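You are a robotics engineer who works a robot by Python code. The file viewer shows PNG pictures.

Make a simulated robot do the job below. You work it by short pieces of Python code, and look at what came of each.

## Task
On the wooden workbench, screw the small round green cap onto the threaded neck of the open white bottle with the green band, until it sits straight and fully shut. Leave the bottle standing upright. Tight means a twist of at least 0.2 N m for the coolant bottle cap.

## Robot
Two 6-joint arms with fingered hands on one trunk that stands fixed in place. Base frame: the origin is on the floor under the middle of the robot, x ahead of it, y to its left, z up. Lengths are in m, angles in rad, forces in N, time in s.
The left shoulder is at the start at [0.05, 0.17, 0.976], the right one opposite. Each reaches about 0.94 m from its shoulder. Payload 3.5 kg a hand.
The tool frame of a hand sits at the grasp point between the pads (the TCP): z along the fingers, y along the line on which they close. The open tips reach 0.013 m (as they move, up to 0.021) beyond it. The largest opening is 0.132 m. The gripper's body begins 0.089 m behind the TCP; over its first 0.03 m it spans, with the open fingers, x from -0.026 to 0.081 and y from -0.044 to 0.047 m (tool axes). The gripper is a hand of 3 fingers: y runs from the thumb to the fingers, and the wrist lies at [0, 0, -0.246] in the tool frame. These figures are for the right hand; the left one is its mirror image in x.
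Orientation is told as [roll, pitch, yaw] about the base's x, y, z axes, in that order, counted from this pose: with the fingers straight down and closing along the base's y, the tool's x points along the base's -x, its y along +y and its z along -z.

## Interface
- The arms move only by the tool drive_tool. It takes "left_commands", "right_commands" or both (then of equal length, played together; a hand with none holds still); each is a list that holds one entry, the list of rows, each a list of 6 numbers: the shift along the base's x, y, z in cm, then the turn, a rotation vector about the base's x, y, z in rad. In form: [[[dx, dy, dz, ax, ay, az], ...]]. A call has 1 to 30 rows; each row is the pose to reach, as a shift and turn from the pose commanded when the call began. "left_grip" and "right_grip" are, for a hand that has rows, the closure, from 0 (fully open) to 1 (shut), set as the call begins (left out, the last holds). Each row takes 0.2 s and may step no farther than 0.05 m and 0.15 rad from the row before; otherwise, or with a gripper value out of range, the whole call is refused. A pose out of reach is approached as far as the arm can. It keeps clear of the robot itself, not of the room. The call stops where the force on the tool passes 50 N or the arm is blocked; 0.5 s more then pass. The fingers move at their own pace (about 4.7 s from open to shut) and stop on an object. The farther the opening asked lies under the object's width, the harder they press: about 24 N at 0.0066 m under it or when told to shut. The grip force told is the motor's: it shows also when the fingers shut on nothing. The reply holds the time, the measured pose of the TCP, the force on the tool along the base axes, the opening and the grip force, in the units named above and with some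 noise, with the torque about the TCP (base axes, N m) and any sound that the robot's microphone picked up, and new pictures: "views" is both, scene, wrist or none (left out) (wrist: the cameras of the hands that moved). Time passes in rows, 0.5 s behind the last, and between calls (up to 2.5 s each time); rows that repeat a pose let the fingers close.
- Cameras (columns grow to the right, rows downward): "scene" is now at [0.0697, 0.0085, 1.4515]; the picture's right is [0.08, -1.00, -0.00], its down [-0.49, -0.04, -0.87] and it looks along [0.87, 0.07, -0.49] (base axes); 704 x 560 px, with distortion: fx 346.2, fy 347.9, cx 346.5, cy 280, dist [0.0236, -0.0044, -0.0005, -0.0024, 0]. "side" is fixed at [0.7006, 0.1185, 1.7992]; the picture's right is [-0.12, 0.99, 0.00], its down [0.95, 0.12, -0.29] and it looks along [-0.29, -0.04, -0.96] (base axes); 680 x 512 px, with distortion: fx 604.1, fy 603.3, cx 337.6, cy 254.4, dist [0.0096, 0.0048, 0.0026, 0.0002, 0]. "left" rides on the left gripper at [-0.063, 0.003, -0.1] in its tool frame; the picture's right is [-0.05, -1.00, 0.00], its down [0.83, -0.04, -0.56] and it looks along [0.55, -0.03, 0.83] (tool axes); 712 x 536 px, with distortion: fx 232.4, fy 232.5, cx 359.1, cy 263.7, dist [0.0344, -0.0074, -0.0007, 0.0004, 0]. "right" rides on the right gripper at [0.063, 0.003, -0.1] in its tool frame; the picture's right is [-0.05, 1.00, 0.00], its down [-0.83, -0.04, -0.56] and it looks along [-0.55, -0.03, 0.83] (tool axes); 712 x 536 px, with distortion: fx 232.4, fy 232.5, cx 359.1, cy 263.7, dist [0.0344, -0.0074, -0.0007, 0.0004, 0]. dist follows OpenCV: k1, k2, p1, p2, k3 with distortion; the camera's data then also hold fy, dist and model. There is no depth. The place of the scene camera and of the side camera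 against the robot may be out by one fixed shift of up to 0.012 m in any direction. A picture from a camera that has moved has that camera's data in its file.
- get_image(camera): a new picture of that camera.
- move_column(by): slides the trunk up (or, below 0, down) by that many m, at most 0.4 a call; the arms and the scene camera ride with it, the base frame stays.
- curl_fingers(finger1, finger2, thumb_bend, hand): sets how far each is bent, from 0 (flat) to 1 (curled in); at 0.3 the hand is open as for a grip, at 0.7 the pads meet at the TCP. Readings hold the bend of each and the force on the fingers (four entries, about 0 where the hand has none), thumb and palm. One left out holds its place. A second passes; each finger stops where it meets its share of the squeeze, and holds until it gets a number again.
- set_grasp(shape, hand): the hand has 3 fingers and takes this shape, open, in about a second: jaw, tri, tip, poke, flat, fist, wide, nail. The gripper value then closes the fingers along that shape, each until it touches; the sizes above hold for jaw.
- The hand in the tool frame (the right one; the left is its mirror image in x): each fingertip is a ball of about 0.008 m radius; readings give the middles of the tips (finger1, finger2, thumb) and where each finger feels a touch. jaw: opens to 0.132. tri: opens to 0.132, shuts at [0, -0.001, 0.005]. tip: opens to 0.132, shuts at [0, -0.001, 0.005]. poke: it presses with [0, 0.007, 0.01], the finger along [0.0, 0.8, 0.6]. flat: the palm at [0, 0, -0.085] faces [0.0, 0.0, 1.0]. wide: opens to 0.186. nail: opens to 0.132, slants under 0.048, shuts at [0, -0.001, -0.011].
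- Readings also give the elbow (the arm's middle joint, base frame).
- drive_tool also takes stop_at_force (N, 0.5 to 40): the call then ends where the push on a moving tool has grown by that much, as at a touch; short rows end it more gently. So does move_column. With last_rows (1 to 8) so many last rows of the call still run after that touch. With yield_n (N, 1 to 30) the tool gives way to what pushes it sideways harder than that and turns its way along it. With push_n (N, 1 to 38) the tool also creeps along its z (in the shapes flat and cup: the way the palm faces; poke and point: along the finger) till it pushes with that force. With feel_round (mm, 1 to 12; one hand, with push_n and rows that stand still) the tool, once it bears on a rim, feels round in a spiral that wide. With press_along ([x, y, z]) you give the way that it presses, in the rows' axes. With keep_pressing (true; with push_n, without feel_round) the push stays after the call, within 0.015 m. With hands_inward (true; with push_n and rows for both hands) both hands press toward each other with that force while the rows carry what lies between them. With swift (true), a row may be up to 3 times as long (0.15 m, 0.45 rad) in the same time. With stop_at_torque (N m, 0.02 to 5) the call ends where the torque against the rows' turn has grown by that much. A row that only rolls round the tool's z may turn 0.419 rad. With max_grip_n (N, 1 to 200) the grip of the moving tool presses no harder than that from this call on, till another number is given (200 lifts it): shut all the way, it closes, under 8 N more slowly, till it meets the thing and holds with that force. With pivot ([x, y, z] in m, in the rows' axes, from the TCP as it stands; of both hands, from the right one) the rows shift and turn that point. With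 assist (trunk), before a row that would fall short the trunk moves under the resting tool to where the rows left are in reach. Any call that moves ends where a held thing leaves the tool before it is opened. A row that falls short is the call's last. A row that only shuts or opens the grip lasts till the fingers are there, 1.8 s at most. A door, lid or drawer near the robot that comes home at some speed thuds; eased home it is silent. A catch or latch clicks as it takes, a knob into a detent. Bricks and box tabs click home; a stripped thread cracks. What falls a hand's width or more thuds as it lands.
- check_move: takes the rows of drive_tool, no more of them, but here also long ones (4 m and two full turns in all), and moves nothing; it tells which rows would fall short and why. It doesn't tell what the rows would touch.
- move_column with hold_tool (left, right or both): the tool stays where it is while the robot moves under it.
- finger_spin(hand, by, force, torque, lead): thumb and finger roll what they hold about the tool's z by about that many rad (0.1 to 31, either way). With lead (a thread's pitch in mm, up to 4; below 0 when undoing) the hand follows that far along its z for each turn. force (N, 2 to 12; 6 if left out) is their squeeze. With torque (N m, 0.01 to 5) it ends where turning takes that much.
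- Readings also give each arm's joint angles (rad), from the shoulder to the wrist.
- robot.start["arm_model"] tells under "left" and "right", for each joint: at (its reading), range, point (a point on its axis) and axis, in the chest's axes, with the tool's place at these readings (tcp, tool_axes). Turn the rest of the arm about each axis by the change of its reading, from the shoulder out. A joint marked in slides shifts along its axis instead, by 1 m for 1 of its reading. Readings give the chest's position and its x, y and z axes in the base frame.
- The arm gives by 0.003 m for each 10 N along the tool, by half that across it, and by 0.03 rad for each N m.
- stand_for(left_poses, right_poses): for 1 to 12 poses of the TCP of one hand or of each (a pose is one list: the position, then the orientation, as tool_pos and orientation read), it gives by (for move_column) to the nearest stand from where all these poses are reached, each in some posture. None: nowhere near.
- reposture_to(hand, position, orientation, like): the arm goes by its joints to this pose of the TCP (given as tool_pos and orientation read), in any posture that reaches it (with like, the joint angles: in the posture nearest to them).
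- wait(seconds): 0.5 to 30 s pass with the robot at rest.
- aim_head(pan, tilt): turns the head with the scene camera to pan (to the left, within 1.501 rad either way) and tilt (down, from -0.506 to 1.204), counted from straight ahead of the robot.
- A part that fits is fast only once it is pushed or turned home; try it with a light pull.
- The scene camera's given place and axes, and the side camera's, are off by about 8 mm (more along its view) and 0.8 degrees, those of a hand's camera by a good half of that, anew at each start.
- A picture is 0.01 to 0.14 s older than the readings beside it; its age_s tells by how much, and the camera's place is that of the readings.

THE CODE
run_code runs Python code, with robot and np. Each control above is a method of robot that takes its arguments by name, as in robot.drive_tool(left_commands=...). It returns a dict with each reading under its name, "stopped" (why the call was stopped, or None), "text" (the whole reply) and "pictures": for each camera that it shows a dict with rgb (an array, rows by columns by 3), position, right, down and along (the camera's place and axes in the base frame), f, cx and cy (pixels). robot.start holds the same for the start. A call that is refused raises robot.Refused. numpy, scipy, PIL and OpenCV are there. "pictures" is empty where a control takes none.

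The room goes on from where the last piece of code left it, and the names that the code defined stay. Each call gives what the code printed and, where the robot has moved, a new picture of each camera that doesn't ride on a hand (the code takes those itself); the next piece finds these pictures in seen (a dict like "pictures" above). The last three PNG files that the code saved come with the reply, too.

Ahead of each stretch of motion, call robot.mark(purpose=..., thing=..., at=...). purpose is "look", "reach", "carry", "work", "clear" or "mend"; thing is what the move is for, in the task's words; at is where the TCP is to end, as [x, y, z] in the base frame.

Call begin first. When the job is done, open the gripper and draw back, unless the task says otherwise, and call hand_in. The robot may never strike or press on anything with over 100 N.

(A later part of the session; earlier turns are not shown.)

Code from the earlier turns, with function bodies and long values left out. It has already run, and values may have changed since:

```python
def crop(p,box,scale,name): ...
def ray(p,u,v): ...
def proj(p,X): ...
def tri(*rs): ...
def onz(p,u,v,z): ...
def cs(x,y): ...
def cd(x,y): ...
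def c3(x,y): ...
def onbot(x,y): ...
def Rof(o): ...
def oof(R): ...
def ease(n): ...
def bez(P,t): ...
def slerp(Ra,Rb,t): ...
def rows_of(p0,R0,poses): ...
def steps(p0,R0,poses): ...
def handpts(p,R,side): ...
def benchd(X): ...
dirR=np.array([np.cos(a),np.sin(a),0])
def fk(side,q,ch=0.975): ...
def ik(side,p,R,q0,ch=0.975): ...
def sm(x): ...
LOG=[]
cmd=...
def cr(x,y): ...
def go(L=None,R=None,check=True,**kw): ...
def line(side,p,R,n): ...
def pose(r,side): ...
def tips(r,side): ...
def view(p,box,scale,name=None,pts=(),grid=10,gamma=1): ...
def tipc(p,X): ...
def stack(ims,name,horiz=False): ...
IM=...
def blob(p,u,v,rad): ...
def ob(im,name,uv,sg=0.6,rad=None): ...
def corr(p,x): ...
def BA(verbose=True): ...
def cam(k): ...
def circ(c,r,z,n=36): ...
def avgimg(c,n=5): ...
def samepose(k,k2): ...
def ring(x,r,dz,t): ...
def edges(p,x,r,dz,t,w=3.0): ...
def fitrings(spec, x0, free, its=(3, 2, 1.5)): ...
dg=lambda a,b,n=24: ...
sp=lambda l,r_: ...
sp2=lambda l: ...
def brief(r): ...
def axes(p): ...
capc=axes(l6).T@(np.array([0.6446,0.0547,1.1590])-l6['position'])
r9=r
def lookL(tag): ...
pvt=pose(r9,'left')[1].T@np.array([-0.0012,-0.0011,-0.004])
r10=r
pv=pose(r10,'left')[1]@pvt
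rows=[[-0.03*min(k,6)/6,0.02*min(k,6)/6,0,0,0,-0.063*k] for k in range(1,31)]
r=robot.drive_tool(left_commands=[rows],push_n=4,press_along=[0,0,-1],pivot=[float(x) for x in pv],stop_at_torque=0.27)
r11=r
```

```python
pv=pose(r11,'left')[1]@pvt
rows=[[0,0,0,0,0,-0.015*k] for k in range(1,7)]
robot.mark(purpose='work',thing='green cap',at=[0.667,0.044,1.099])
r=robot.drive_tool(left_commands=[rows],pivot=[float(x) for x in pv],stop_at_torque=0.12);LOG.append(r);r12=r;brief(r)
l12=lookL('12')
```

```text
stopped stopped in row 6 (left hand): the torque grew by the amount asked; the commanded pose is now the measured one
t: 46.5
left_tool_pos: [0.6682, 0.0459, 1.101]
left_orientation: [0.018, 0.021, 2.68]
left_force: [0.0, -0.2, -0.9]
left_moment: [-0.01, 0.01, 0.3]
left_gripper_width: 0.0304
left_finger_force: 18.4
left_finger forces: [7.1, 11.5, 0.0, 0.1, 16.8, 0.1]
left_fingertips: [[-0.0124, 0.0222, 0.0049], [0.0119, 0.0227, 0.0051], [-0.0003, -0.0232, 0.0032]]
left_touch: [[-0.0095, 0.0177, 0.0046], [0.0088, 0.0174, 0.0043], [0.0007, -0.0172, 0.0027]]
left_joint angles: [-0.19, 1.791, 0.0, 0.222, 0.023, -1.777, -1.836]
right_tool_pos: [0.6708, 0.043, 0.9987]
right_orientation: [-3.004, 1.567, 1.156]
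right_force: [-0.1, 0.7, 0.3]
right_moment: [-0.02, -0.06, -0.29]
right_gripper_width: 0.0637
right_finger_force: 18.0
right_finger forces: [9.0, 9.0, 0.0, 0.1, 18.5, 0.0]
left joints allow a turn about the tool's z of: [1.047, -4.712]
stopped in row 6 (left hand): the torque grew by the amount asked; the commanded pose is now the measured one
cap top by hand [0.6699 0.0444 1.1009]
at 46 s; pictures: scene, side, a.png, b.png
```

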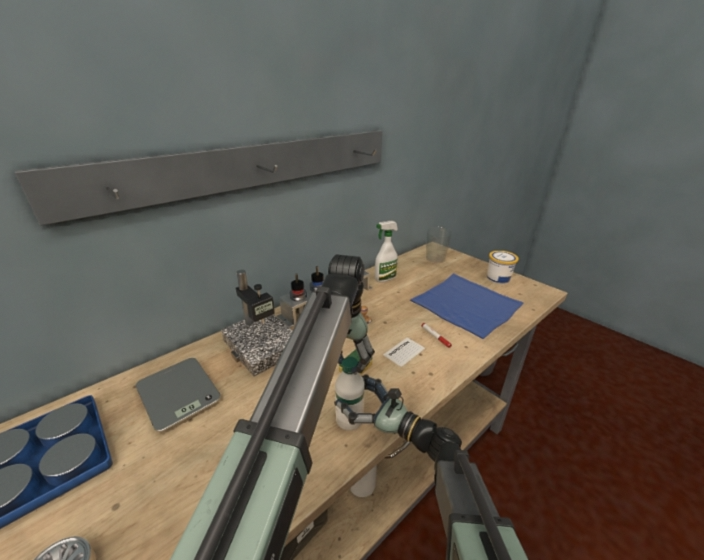

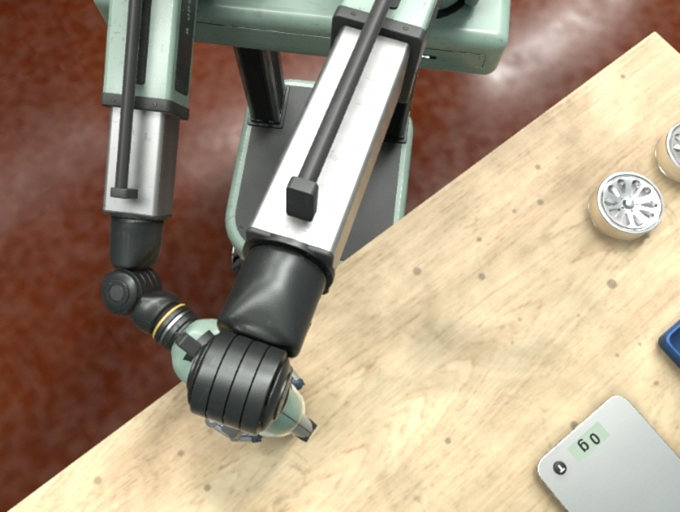

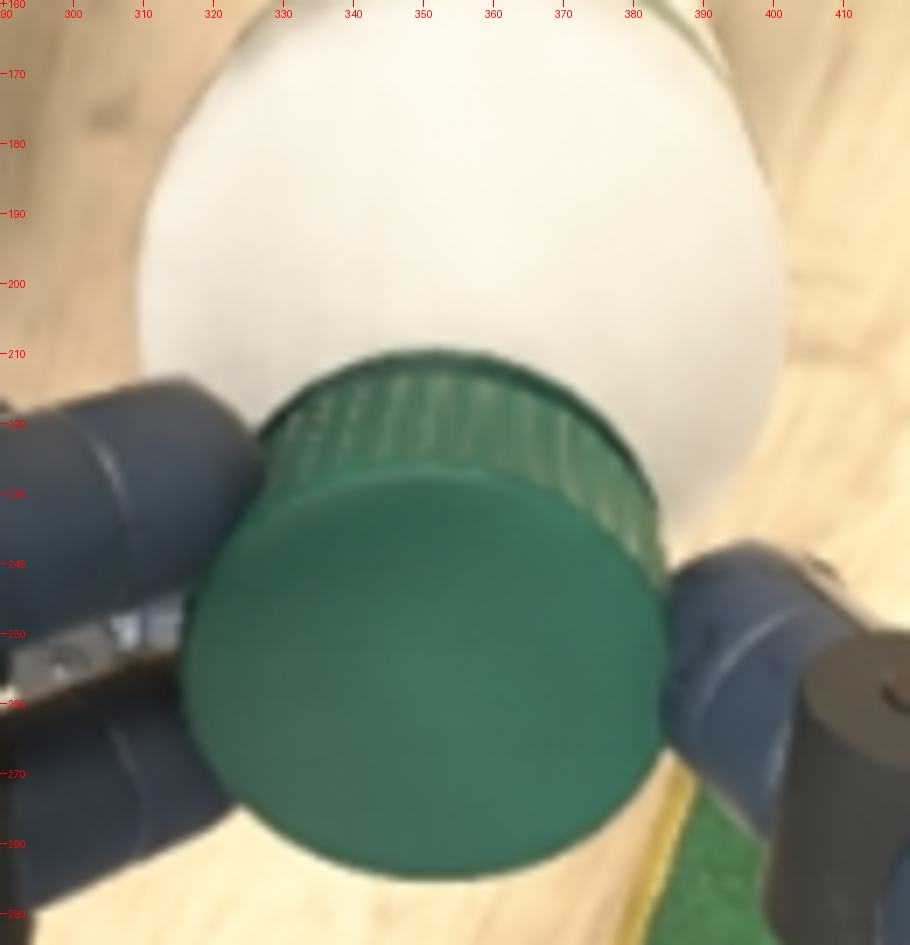

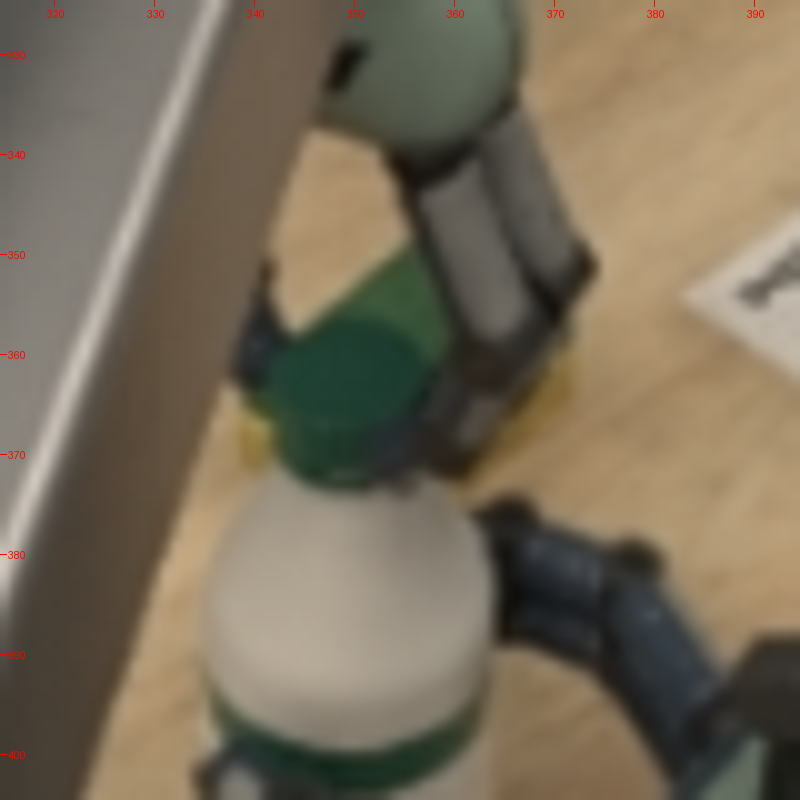

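```python
cmd['left']=pose(r12,'left');p0,R0=cmd['left'];tg=np.array([0.585,0.16,1.16])
PL=[(p0,R0)]*5+[(bez([p0,p0+[0,0,0.06],p0+[0,0.01,0.065],tg],t),R0) for t in ease(12)]
robot.mark(purpose='clear',thing='green cap',at=[float(x) for x in tg])
r=go(PL,None,left_grip=0.4);brief(r)
if r['stopped'] is None:
    p0,R0=cmd['right'];tg=p0-0.14*dirR+[0,0,0.025]
    PR=[(p0,R0)]*6+line('right',tg,R0,10)
    robot.mark(purpose='clear',thing='white bottle',at=[float(x) for x in tg])
    r=go(None,PR,right_grip=0.0);brief(r)
    IM['r13']=('right',avgimg('right'));IM['sd13']=('side',avgimg('side',2))
    view(cam('r13'),(0,0,712,536),1,'a.png',grid=0);view(cam('r13'),(310,45,410,125),10,'b.png')
    stack([view(cam('sd0'),(235,365,315,445),7),view(cam('sd13'),(235,365,315,445),7)],'c.png',True)
```

```text
stopped None
t: 51.3
left_tool_pos: [0.5846, 0.16, 1.1585]
left_orientation: [0.018, 0.021, 2.68]
left_force: [0.0, 0.5, -0.5]
left_moment: [-0.02, 0.01, -0.03]
left_gripper_width: 0.0784
left_finger_force: 0.2
left_finger forces: [0.0, 0.0, 0.0, 0.0, 0.1, 0.1]
left_fingertips: [[-0.0123, 0.0469, 0.005], [0.0124, 0.0471, 0.006], [0.0001, -0.048, 0.0033]]
left_joint angles: [-0.009, 1.93, 0.0, 0.148, 0.026, -1.918, -2.014]
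right_tool_pos: [0.6708, 0.0431, 0.9987]
right_orientation: [3.016, 1.567, 0.901]
right_force: [-0.2, 0.1, 0.7]
right_moment: [0.01, -0.05, 0.02]
right_gripper_width: 0.0635
right_finger_force: 17.6
right_finger forces: [9.7, 9.7, 0.1, 0.0, 18.9, 0.0]
left joints allow a turn about the tool's z of: [0.873, -4.887]
stopped None
t: 56.0
left_tool_pos: [0.5848, 0.1595, 1.1587]
left_orientation: [0.018, 0.021, 2.68]
left_force: [-0.4, 0.1, -0.4]
left_moment: [0.0, -0.02, 0.03]
left_gripper_width: 0.0784
left_finger_force: 0.0
left_finger forces: [0.0, 0.0, 0.1, 0.1, 0.0, 0.0]
left_fingertips: [[-0.0123, 0.0469, 0.005], [0.0124, 0.0471, 0.006], [0.0001, -0.048, 0.0033]]
left_joint angles: [-0.009, 1.93, 0.0, 0.148, 0.026, -1.92, -2.012]
right_tool_pos: [0.6006, -0.0785, 1.0243]
right_orientation: [-2.967, 1.567, 1.198]
right_force: [-0.5, -0.3, 0.0]
right_moment: [-0.04, -0.01, 0.02]
right_gripper_width: 0.1312
right_finger_force: 0.2
right_finger forces: [0.0, 0.0, 0.0, 0.1, 0.0, 0.0]
right joints allow a turn about the tool's z of: [3.316, -2.443]
at 56 s; pictures: scene, side, a.png, b.png, c.png
```

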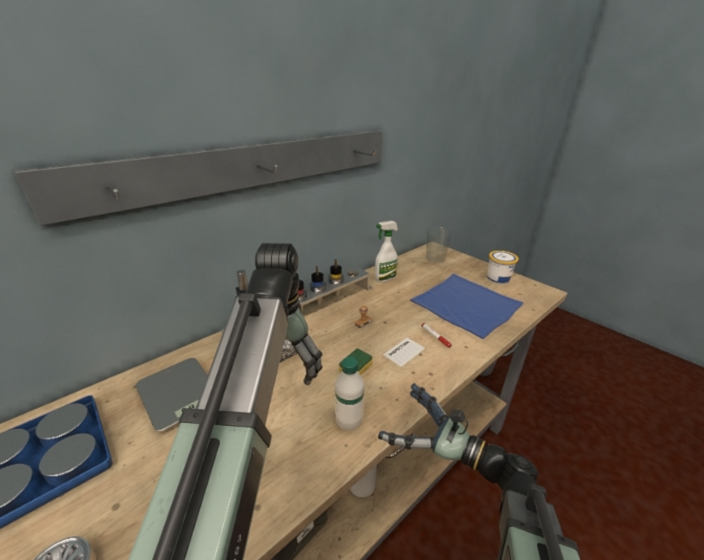

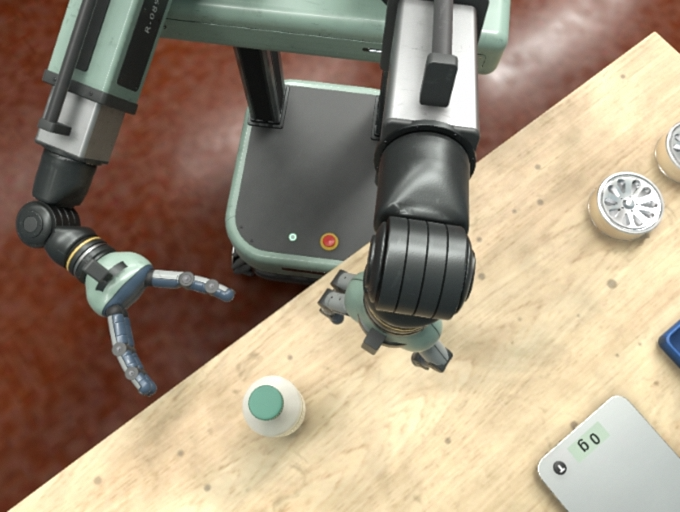

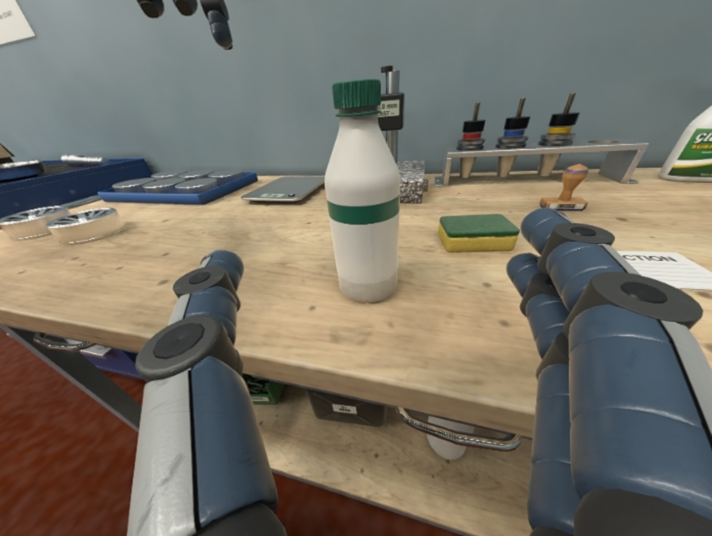

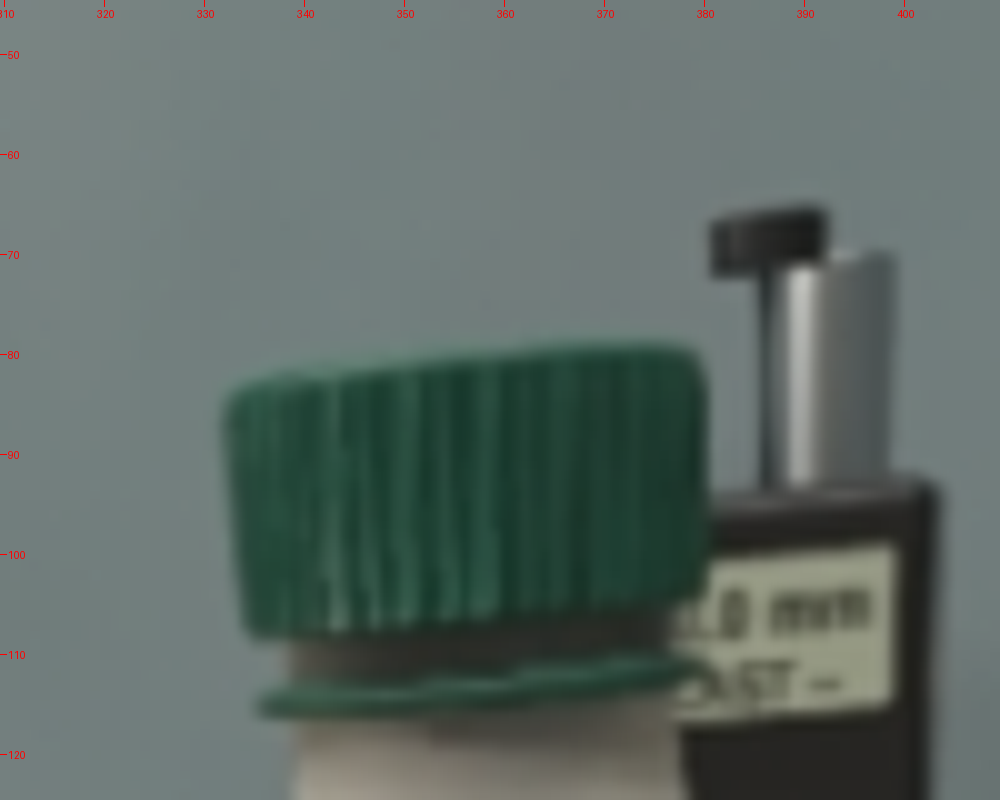

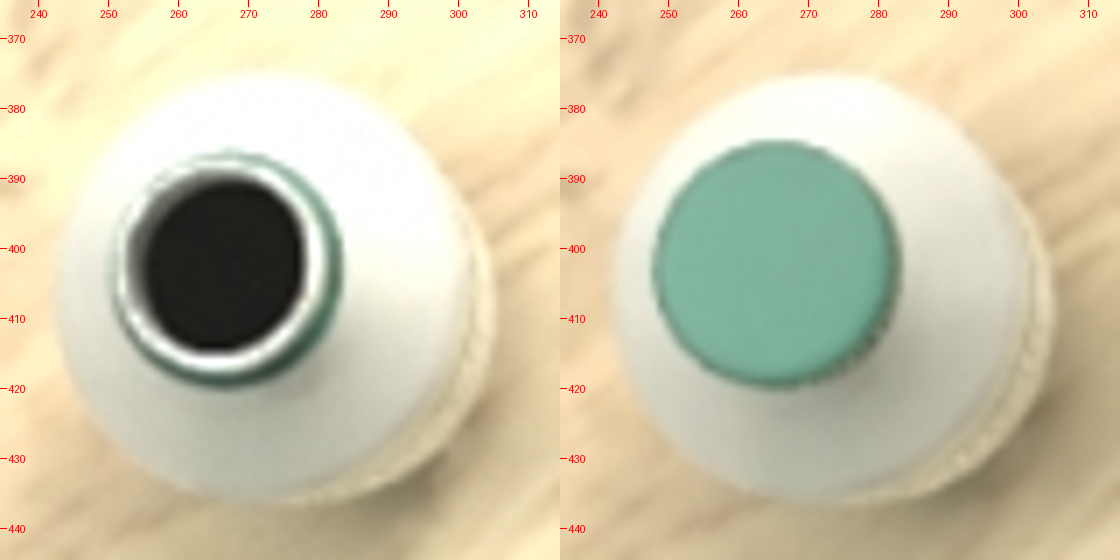

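```python
def zfront(k,u,v,rad,c=(0.6688,0.0445)):
    o,d=ray(cam(k),u,v);a=d[:2]@d[:2];b=2*d[:2]@(o[:2]-c);cc=(o[:2]-c)@(o[:2]-c)-rad**2
    return o[2]+d[2]*(-b-np.sqrt(b*b-4*a*cc))/2/a
m,g=zfront('r3',356,7.8,.016),zfront('r3',358,58.3,.0189);print('mouth above ring',m-g)
t,b,g=zfront('r13',356,80.2,.0188),zfront('r13',357,106.8,.0188),zfront('r13',358,113.5,.0189);print('cap top above ring',t-g,'cap height',t-b)
```

```text
mouth above ring 0.017226218709571528
cap top above ring 0.019740741165647835 cap height 0.015519745732092582
at 56 s; pictures: none, as the robot has not moved
```

Request:
hand_in()

```text
Handed in.
```

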